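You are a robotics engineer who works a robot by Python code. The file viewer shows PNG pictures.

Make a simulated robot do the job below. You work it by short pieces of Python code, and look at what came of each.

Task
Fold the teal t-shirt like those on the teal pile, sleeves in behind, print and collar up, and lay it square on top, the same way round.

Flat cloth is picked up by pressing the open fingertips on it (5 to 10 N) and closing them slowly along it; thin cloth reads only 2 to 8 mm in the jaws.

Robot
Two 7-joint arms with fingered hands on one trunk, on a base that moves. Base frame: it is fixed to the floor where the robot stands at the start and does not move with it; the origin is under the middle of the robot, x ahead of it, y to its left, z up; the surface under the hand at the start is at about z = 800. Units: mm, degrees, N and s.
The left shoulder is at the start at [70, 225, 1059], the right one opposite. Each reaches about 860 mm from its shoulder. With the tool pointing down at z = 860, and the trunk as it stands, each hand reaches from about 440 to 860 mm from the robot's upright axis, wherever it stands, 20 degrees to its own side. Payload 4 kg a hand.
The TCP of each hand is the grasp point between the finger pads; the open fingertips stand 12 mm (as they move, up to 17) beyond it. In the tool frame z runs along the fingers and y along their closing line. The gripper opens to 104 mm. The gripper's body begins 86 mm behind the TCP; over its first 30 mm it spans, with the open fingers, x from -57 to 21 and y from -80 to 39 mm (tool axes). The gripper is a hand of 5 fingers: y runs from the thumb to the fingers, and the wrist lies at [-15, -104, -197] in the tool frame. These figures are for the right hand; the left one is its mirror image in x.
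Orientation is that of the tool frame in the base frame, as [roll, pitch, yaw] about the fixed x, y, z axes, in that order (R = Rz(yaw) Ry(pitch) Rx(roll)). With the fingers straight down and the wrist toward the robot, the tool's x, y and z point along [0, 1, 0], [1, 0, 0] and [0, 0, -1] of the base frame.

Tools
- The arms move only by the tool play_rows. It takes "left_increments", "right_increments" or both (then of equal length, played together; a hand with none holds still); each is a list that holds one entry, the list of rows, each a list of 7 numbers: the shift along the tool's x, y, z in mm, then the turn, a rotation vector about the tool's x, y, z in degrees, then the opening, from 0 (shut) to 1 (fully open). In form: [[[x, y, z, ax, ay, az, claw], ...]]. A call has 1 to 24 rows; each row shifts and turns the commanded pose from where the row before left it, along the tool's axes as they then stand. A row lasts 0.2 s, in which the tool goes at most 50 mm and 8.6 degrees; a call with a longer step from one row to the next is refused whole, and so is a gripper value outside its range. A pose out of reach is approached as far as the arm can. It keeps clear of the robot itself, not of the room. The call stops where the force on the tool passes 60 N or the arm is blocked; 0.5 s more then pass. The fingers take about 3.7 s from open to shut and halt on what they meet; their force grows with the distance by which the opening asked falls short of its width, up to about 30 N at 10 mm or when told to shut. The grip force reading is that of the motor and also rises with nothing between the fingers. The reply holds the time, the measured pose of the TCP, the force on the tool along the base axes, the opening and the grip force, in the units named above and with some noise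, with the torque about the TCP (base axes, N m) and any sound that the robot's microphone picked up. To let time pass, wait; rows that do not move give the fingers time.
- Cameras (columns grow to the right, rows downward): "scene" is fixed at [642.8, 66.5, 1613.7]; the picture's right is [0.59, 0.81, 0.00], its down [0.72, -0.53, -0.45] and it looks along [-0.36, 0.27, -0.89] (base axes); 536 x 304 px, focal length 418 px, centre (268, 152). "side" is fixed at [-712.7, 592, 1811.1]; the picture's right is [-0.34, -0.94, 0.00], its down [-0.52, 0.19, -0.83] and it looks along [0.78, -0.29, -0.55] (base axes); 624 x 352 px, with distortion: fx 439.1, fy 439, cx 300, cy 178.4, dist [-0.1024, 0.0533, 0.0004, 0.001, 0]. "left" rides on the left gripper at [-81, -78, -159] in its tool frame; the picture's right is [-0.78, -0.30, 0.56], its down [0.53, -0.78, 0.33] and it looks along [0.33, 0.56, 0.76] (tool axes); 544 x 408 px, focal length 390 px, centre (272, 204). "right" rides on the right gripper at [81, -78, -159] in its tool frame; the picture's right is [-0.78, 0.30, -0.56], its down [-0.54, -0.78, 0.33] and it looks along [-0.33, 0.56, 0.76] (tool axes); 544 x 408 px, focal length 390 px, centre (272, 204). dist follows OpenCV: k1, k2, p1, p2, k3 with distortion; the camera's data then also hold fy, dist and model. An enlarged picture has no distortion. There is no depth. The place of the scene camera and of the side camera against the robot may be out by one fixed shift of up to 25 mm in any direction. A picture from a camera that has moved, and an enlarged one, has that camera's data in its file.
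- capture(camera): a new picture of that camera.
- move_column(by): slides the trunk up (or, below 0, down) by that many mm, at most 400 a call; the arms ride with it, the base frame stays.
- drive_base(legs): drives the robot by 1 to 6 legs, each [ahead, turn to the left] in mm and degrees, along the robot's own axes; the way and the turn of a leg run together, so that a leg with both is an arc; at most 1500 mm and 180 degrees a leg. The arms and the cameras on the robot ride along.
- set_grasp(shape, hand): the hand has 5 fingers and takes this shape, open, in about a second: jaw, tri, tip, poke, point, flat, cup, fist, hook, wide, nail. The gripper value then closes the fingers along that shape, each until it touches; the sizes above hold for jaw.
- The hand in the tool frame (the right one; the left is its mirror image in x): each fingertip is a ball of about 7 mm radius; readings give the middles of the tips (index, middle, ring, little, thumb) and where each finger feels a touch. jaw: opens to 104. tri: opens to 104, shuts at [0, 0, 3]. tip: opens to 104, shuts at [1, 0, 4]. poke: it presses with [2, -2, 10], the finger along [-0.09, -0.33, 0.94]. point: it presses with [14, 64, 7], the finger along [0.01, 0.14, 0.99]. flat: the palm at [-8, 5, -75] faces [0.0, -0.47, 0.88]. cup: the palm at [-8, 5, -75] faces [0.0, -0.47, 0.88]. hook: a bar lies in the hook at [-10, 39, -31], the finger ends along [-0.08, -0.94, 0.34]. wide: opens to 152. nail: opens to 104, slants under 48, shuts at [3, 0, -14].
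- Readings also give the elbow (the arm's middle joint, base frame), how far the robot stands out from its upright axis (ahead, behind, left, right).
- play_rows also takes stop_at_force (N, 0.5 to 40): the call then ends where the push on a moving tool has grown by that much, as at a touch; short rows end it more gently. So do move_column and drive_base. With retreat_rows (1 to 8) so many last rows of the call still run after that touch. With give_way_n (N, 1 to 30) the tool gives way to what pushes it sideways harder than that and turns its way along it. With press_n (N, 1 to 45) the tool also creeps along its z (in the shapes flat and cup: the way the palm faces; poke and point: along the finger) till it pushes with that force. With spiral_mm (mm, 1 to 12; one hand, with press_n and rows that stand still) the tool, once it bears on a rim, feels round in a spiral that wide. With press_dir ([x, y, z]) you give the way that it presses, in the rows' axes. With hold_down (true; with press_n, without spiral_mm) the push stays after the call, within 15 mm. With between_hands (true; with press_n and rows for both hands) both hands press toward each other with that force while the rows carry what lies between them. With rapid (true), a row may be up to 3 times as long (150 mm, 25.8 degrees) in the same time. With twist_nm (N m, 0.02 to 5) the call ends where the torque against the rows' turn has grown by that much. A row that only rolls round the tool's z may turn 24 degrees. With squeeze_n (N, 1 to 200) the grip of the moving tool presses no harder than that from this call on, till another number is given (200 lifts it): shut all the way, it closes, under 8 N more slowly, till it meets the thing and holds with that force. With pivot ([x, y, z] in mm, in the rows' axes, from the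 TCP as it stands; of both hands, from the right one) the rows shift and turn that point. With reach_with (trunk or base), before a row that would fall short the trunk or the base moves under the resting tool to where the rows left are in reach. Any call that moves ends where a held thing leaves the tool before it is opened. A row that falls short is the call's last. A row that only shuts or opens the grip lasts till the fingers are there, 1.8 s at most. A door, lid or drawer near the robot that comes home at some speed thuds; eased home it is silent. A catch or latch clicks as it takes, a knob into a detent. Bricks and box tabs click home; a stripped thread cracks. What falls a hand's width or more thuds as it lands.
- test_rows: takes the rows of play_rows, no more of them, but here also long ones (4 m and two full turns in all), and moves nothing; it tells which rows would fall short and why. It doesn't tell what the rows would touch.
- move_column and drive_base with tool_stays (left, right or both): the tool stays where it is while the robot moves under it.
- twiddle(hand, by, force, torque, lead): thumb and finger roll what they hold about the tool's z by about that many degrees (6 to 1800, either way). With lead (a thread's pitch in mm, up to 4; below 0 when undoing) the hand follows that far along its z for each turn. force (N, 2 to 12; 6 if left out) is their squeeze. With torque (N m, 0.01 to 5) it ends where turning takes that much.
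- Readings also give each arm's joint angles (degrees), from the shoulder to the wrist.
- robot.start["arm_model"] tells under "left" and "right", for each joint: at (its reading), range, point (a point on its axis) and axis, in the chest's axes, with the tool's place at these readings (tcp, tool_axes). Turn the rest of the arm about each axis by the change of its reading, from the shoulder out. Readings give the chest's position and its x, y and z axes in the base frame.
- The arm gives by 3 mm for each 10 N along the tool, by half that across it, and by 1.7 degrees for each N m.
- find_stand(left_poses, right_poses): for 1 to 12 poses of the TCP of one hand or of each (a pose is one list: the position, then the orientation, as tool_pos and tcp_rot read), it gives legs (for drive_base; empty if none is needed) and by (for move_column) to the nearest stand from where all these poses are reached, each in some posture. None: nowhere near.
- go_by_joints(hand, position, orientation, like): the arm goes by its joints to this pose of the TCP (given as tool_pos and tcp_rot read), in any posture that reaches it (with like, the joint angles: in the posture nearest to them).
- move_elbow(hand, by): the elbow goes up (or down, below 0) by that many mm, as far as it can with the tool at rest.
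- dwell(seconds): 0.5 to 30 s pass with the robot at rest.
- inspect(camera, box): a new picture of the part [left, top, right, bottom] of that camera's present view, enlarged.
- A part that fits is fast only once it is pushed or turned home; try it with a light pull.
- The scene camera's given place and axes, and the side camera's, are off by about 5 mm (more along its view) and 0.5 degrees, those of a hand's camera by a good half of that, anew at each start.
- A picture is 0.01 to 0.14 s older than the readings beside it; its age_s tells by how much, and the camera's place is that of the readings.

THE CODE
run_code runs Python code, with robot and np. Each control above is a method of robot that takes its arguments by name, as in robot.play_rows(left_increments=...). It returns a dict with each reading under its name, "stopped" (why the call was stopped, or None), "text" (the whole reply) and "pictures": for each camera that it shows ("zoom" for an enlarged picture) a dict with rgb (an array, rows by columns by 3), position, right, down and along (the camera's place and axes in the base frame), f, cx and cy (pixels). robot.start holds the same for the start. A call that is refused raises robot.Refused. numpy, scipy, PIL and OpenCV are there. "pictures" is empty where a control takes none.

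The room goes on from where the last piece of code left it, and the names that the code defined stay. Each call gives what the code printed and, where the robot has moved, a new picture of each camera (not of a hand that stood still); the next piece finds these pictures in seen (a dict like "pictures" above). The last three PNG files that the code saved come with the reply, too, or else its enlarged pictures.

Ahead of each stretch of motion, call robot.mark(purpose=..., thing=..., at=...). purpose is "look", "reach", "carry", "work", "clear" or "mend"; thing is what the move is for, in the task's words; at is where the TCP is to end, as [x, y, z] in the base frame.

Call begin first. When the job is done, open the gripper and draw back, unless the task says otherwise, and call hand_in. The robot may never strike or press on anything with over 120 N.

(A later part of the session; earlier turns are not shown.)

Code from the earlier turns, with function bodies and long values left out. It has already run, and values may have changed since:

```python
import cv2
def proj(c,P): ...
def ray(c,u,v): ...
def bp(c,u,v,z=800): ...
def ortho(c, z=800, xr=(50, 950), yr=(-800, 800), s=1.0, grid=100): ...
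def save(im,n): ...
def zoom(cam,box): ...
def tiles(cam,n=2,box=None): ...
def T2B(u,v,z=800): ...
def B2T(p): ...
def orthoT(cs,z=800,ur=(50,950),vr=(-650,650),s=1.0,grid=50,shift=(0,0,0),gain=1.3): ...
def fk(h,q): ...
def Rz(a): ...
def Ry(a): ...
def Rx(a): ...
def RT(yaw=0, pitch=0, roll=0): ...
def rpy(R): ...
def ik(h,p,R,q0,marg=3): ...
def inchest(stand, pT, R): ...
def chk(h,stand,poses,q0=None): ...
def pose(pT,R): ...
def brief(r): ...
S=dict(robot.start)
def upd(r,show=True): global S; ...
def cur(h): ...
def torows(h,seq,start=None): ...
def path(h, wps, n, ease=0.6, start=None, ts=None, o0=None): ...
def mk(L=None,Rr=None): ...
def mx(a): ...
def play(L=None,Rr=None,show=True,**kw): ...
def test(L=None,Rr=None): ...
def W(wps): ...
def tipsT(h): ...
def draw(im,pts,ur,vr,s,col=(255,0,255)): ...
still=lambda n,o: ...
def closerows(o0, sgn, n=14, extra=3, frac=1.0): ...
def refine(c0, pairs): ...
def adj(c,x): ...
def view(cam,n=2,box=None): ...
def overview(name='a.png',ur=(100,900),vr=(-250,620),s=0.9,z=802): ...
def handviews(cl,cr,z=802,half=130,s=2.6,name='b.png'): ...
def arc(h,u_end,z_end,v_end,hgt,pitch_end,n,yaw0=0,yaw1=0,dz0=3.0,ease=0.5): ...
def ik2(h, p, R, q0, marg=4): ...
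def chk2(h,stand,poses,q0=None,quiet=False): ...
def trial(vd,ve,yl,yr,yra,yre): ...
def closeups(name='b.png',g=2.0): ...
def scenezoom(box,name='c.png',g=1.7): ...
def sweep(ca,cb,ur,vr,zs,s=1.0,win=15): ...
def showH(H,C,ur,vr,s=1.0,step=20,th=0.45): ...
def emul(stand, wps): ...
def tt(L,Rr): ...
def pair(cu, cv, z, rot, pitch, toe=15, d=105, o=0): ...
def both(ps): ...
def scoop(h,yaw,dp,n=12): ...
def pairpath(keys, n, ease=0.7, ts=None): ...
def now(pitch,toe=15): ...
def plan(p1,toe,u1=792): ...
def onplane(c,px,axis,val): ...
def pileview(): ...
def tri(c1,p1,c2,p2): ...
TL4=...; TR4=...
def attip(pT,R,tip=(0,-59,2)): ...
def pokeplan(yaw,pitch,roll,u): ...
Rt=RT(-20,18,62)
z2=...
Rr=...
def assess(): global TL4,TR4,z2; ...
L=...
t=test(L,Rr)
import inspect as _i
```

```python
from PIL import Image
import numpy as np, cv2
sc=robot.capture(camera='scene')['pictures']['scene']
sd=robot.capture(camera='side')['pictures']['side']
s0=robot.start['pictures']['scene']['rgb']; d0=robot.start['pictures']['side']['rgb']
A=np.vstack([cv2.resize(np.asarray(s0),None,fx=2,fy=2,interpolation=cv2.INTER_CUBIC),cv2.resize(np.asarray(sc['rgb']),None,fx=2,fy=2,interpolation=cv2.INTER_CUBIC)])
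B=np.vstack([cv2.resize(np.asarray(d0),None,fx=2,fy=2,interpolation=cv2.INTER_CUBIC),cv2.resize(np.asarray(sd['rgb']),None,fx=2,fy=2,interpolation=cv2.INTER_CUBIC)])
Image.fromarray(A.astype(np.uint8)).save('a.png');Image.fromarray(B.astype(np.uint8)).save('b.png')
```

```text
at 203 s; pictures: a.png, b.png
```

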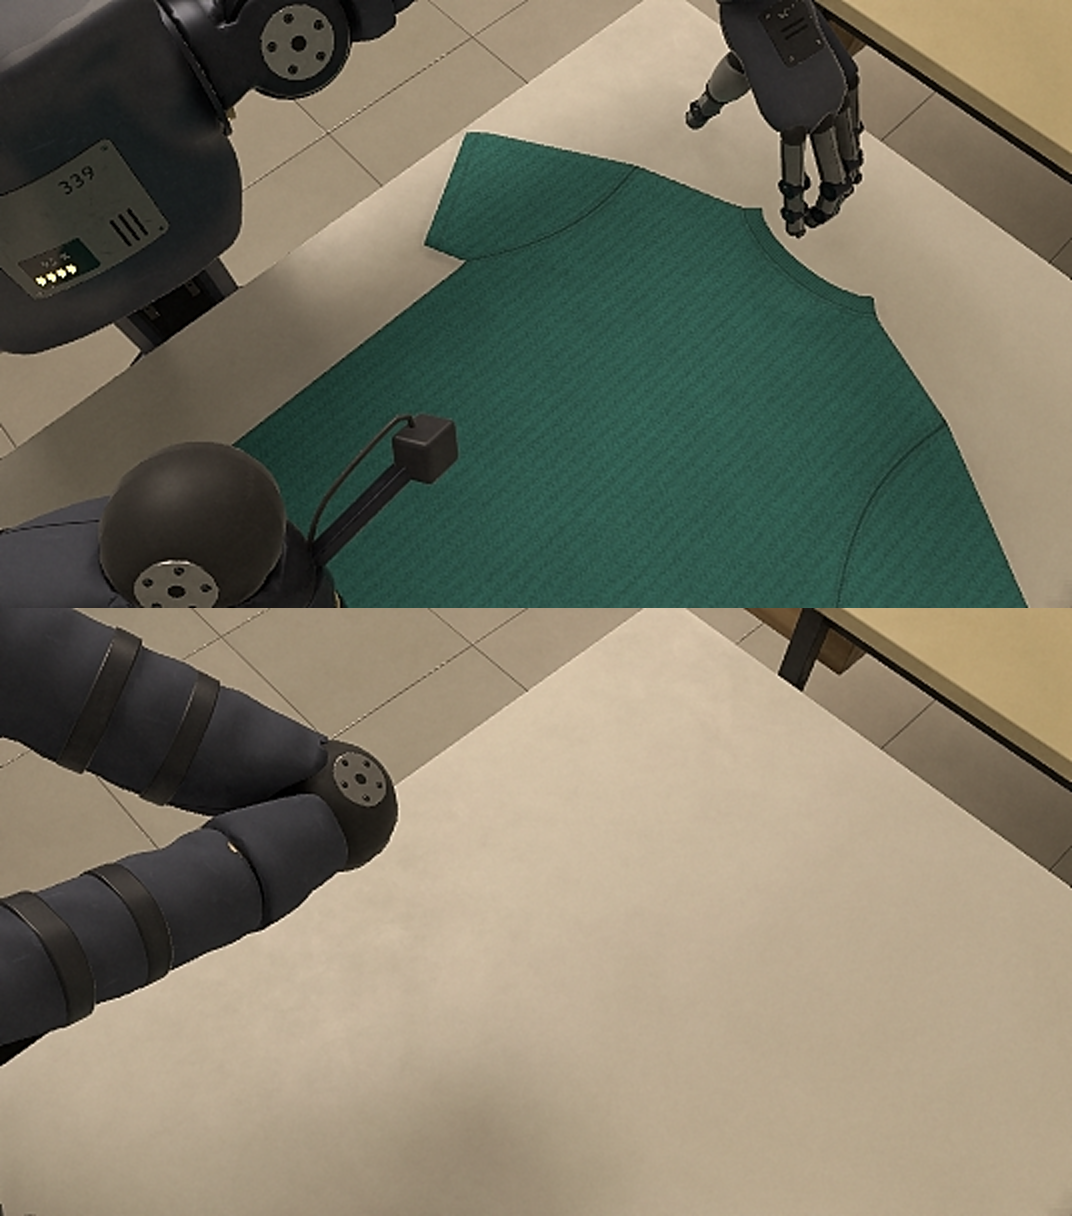

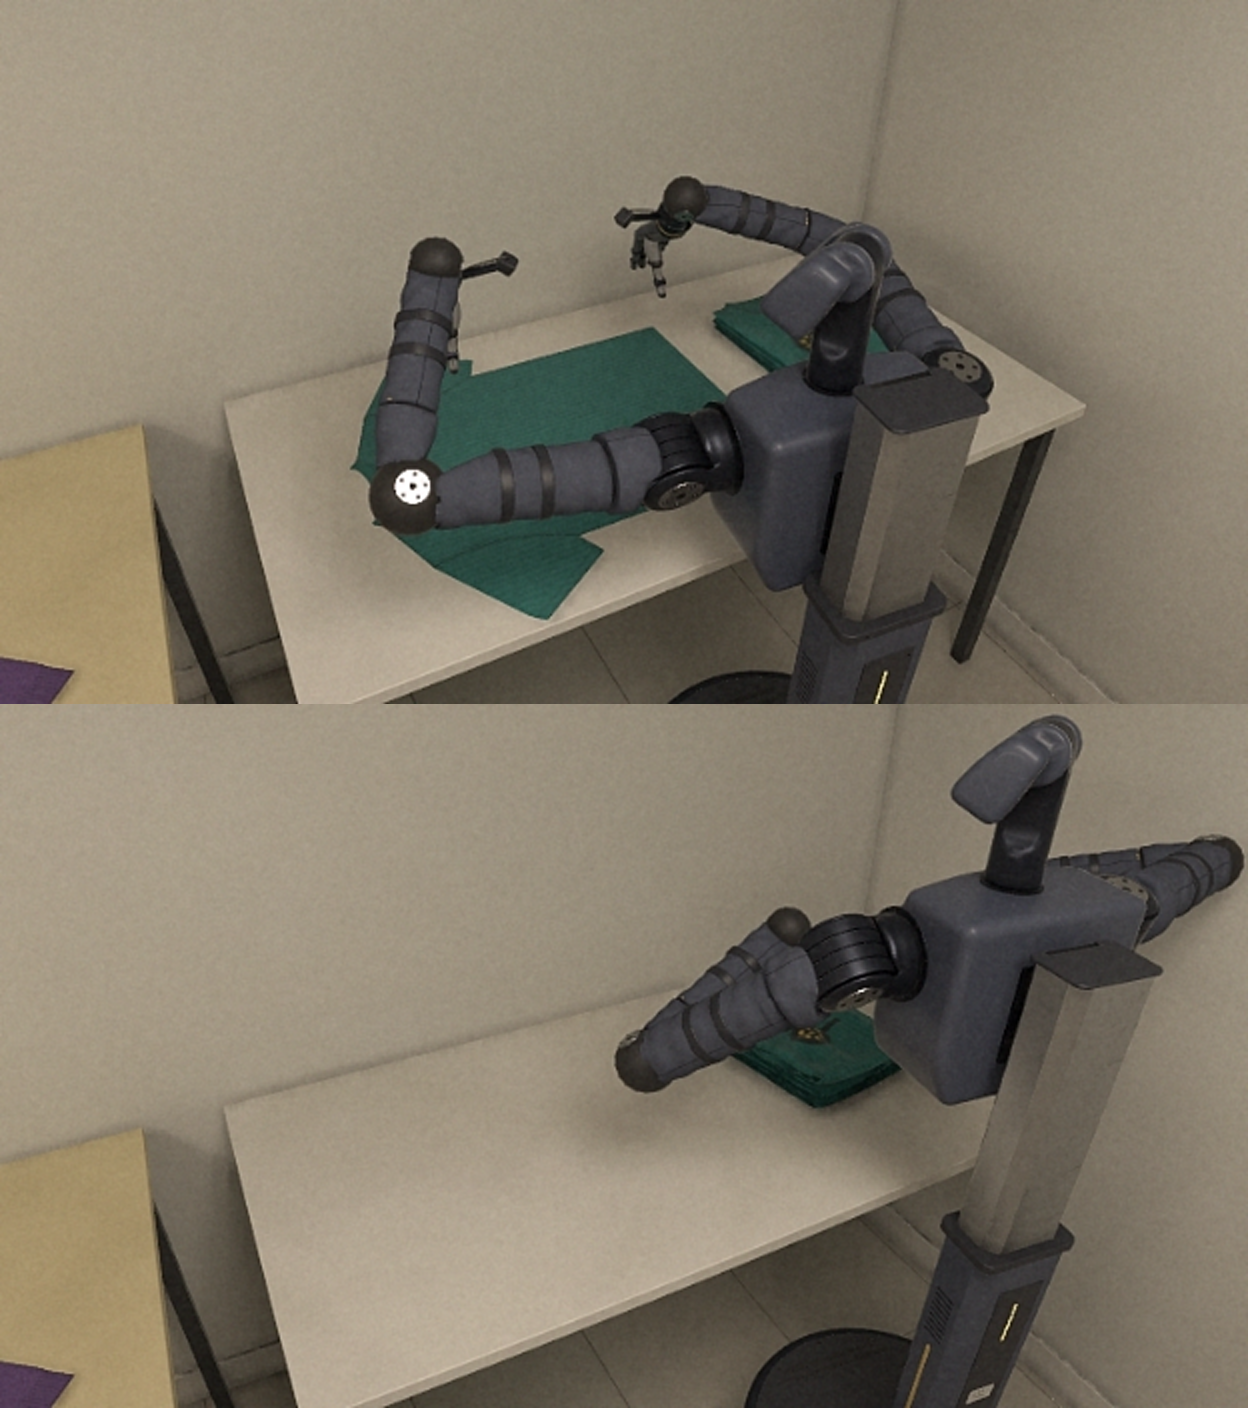

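Request:
hand_in()

```text
Handed in.
```

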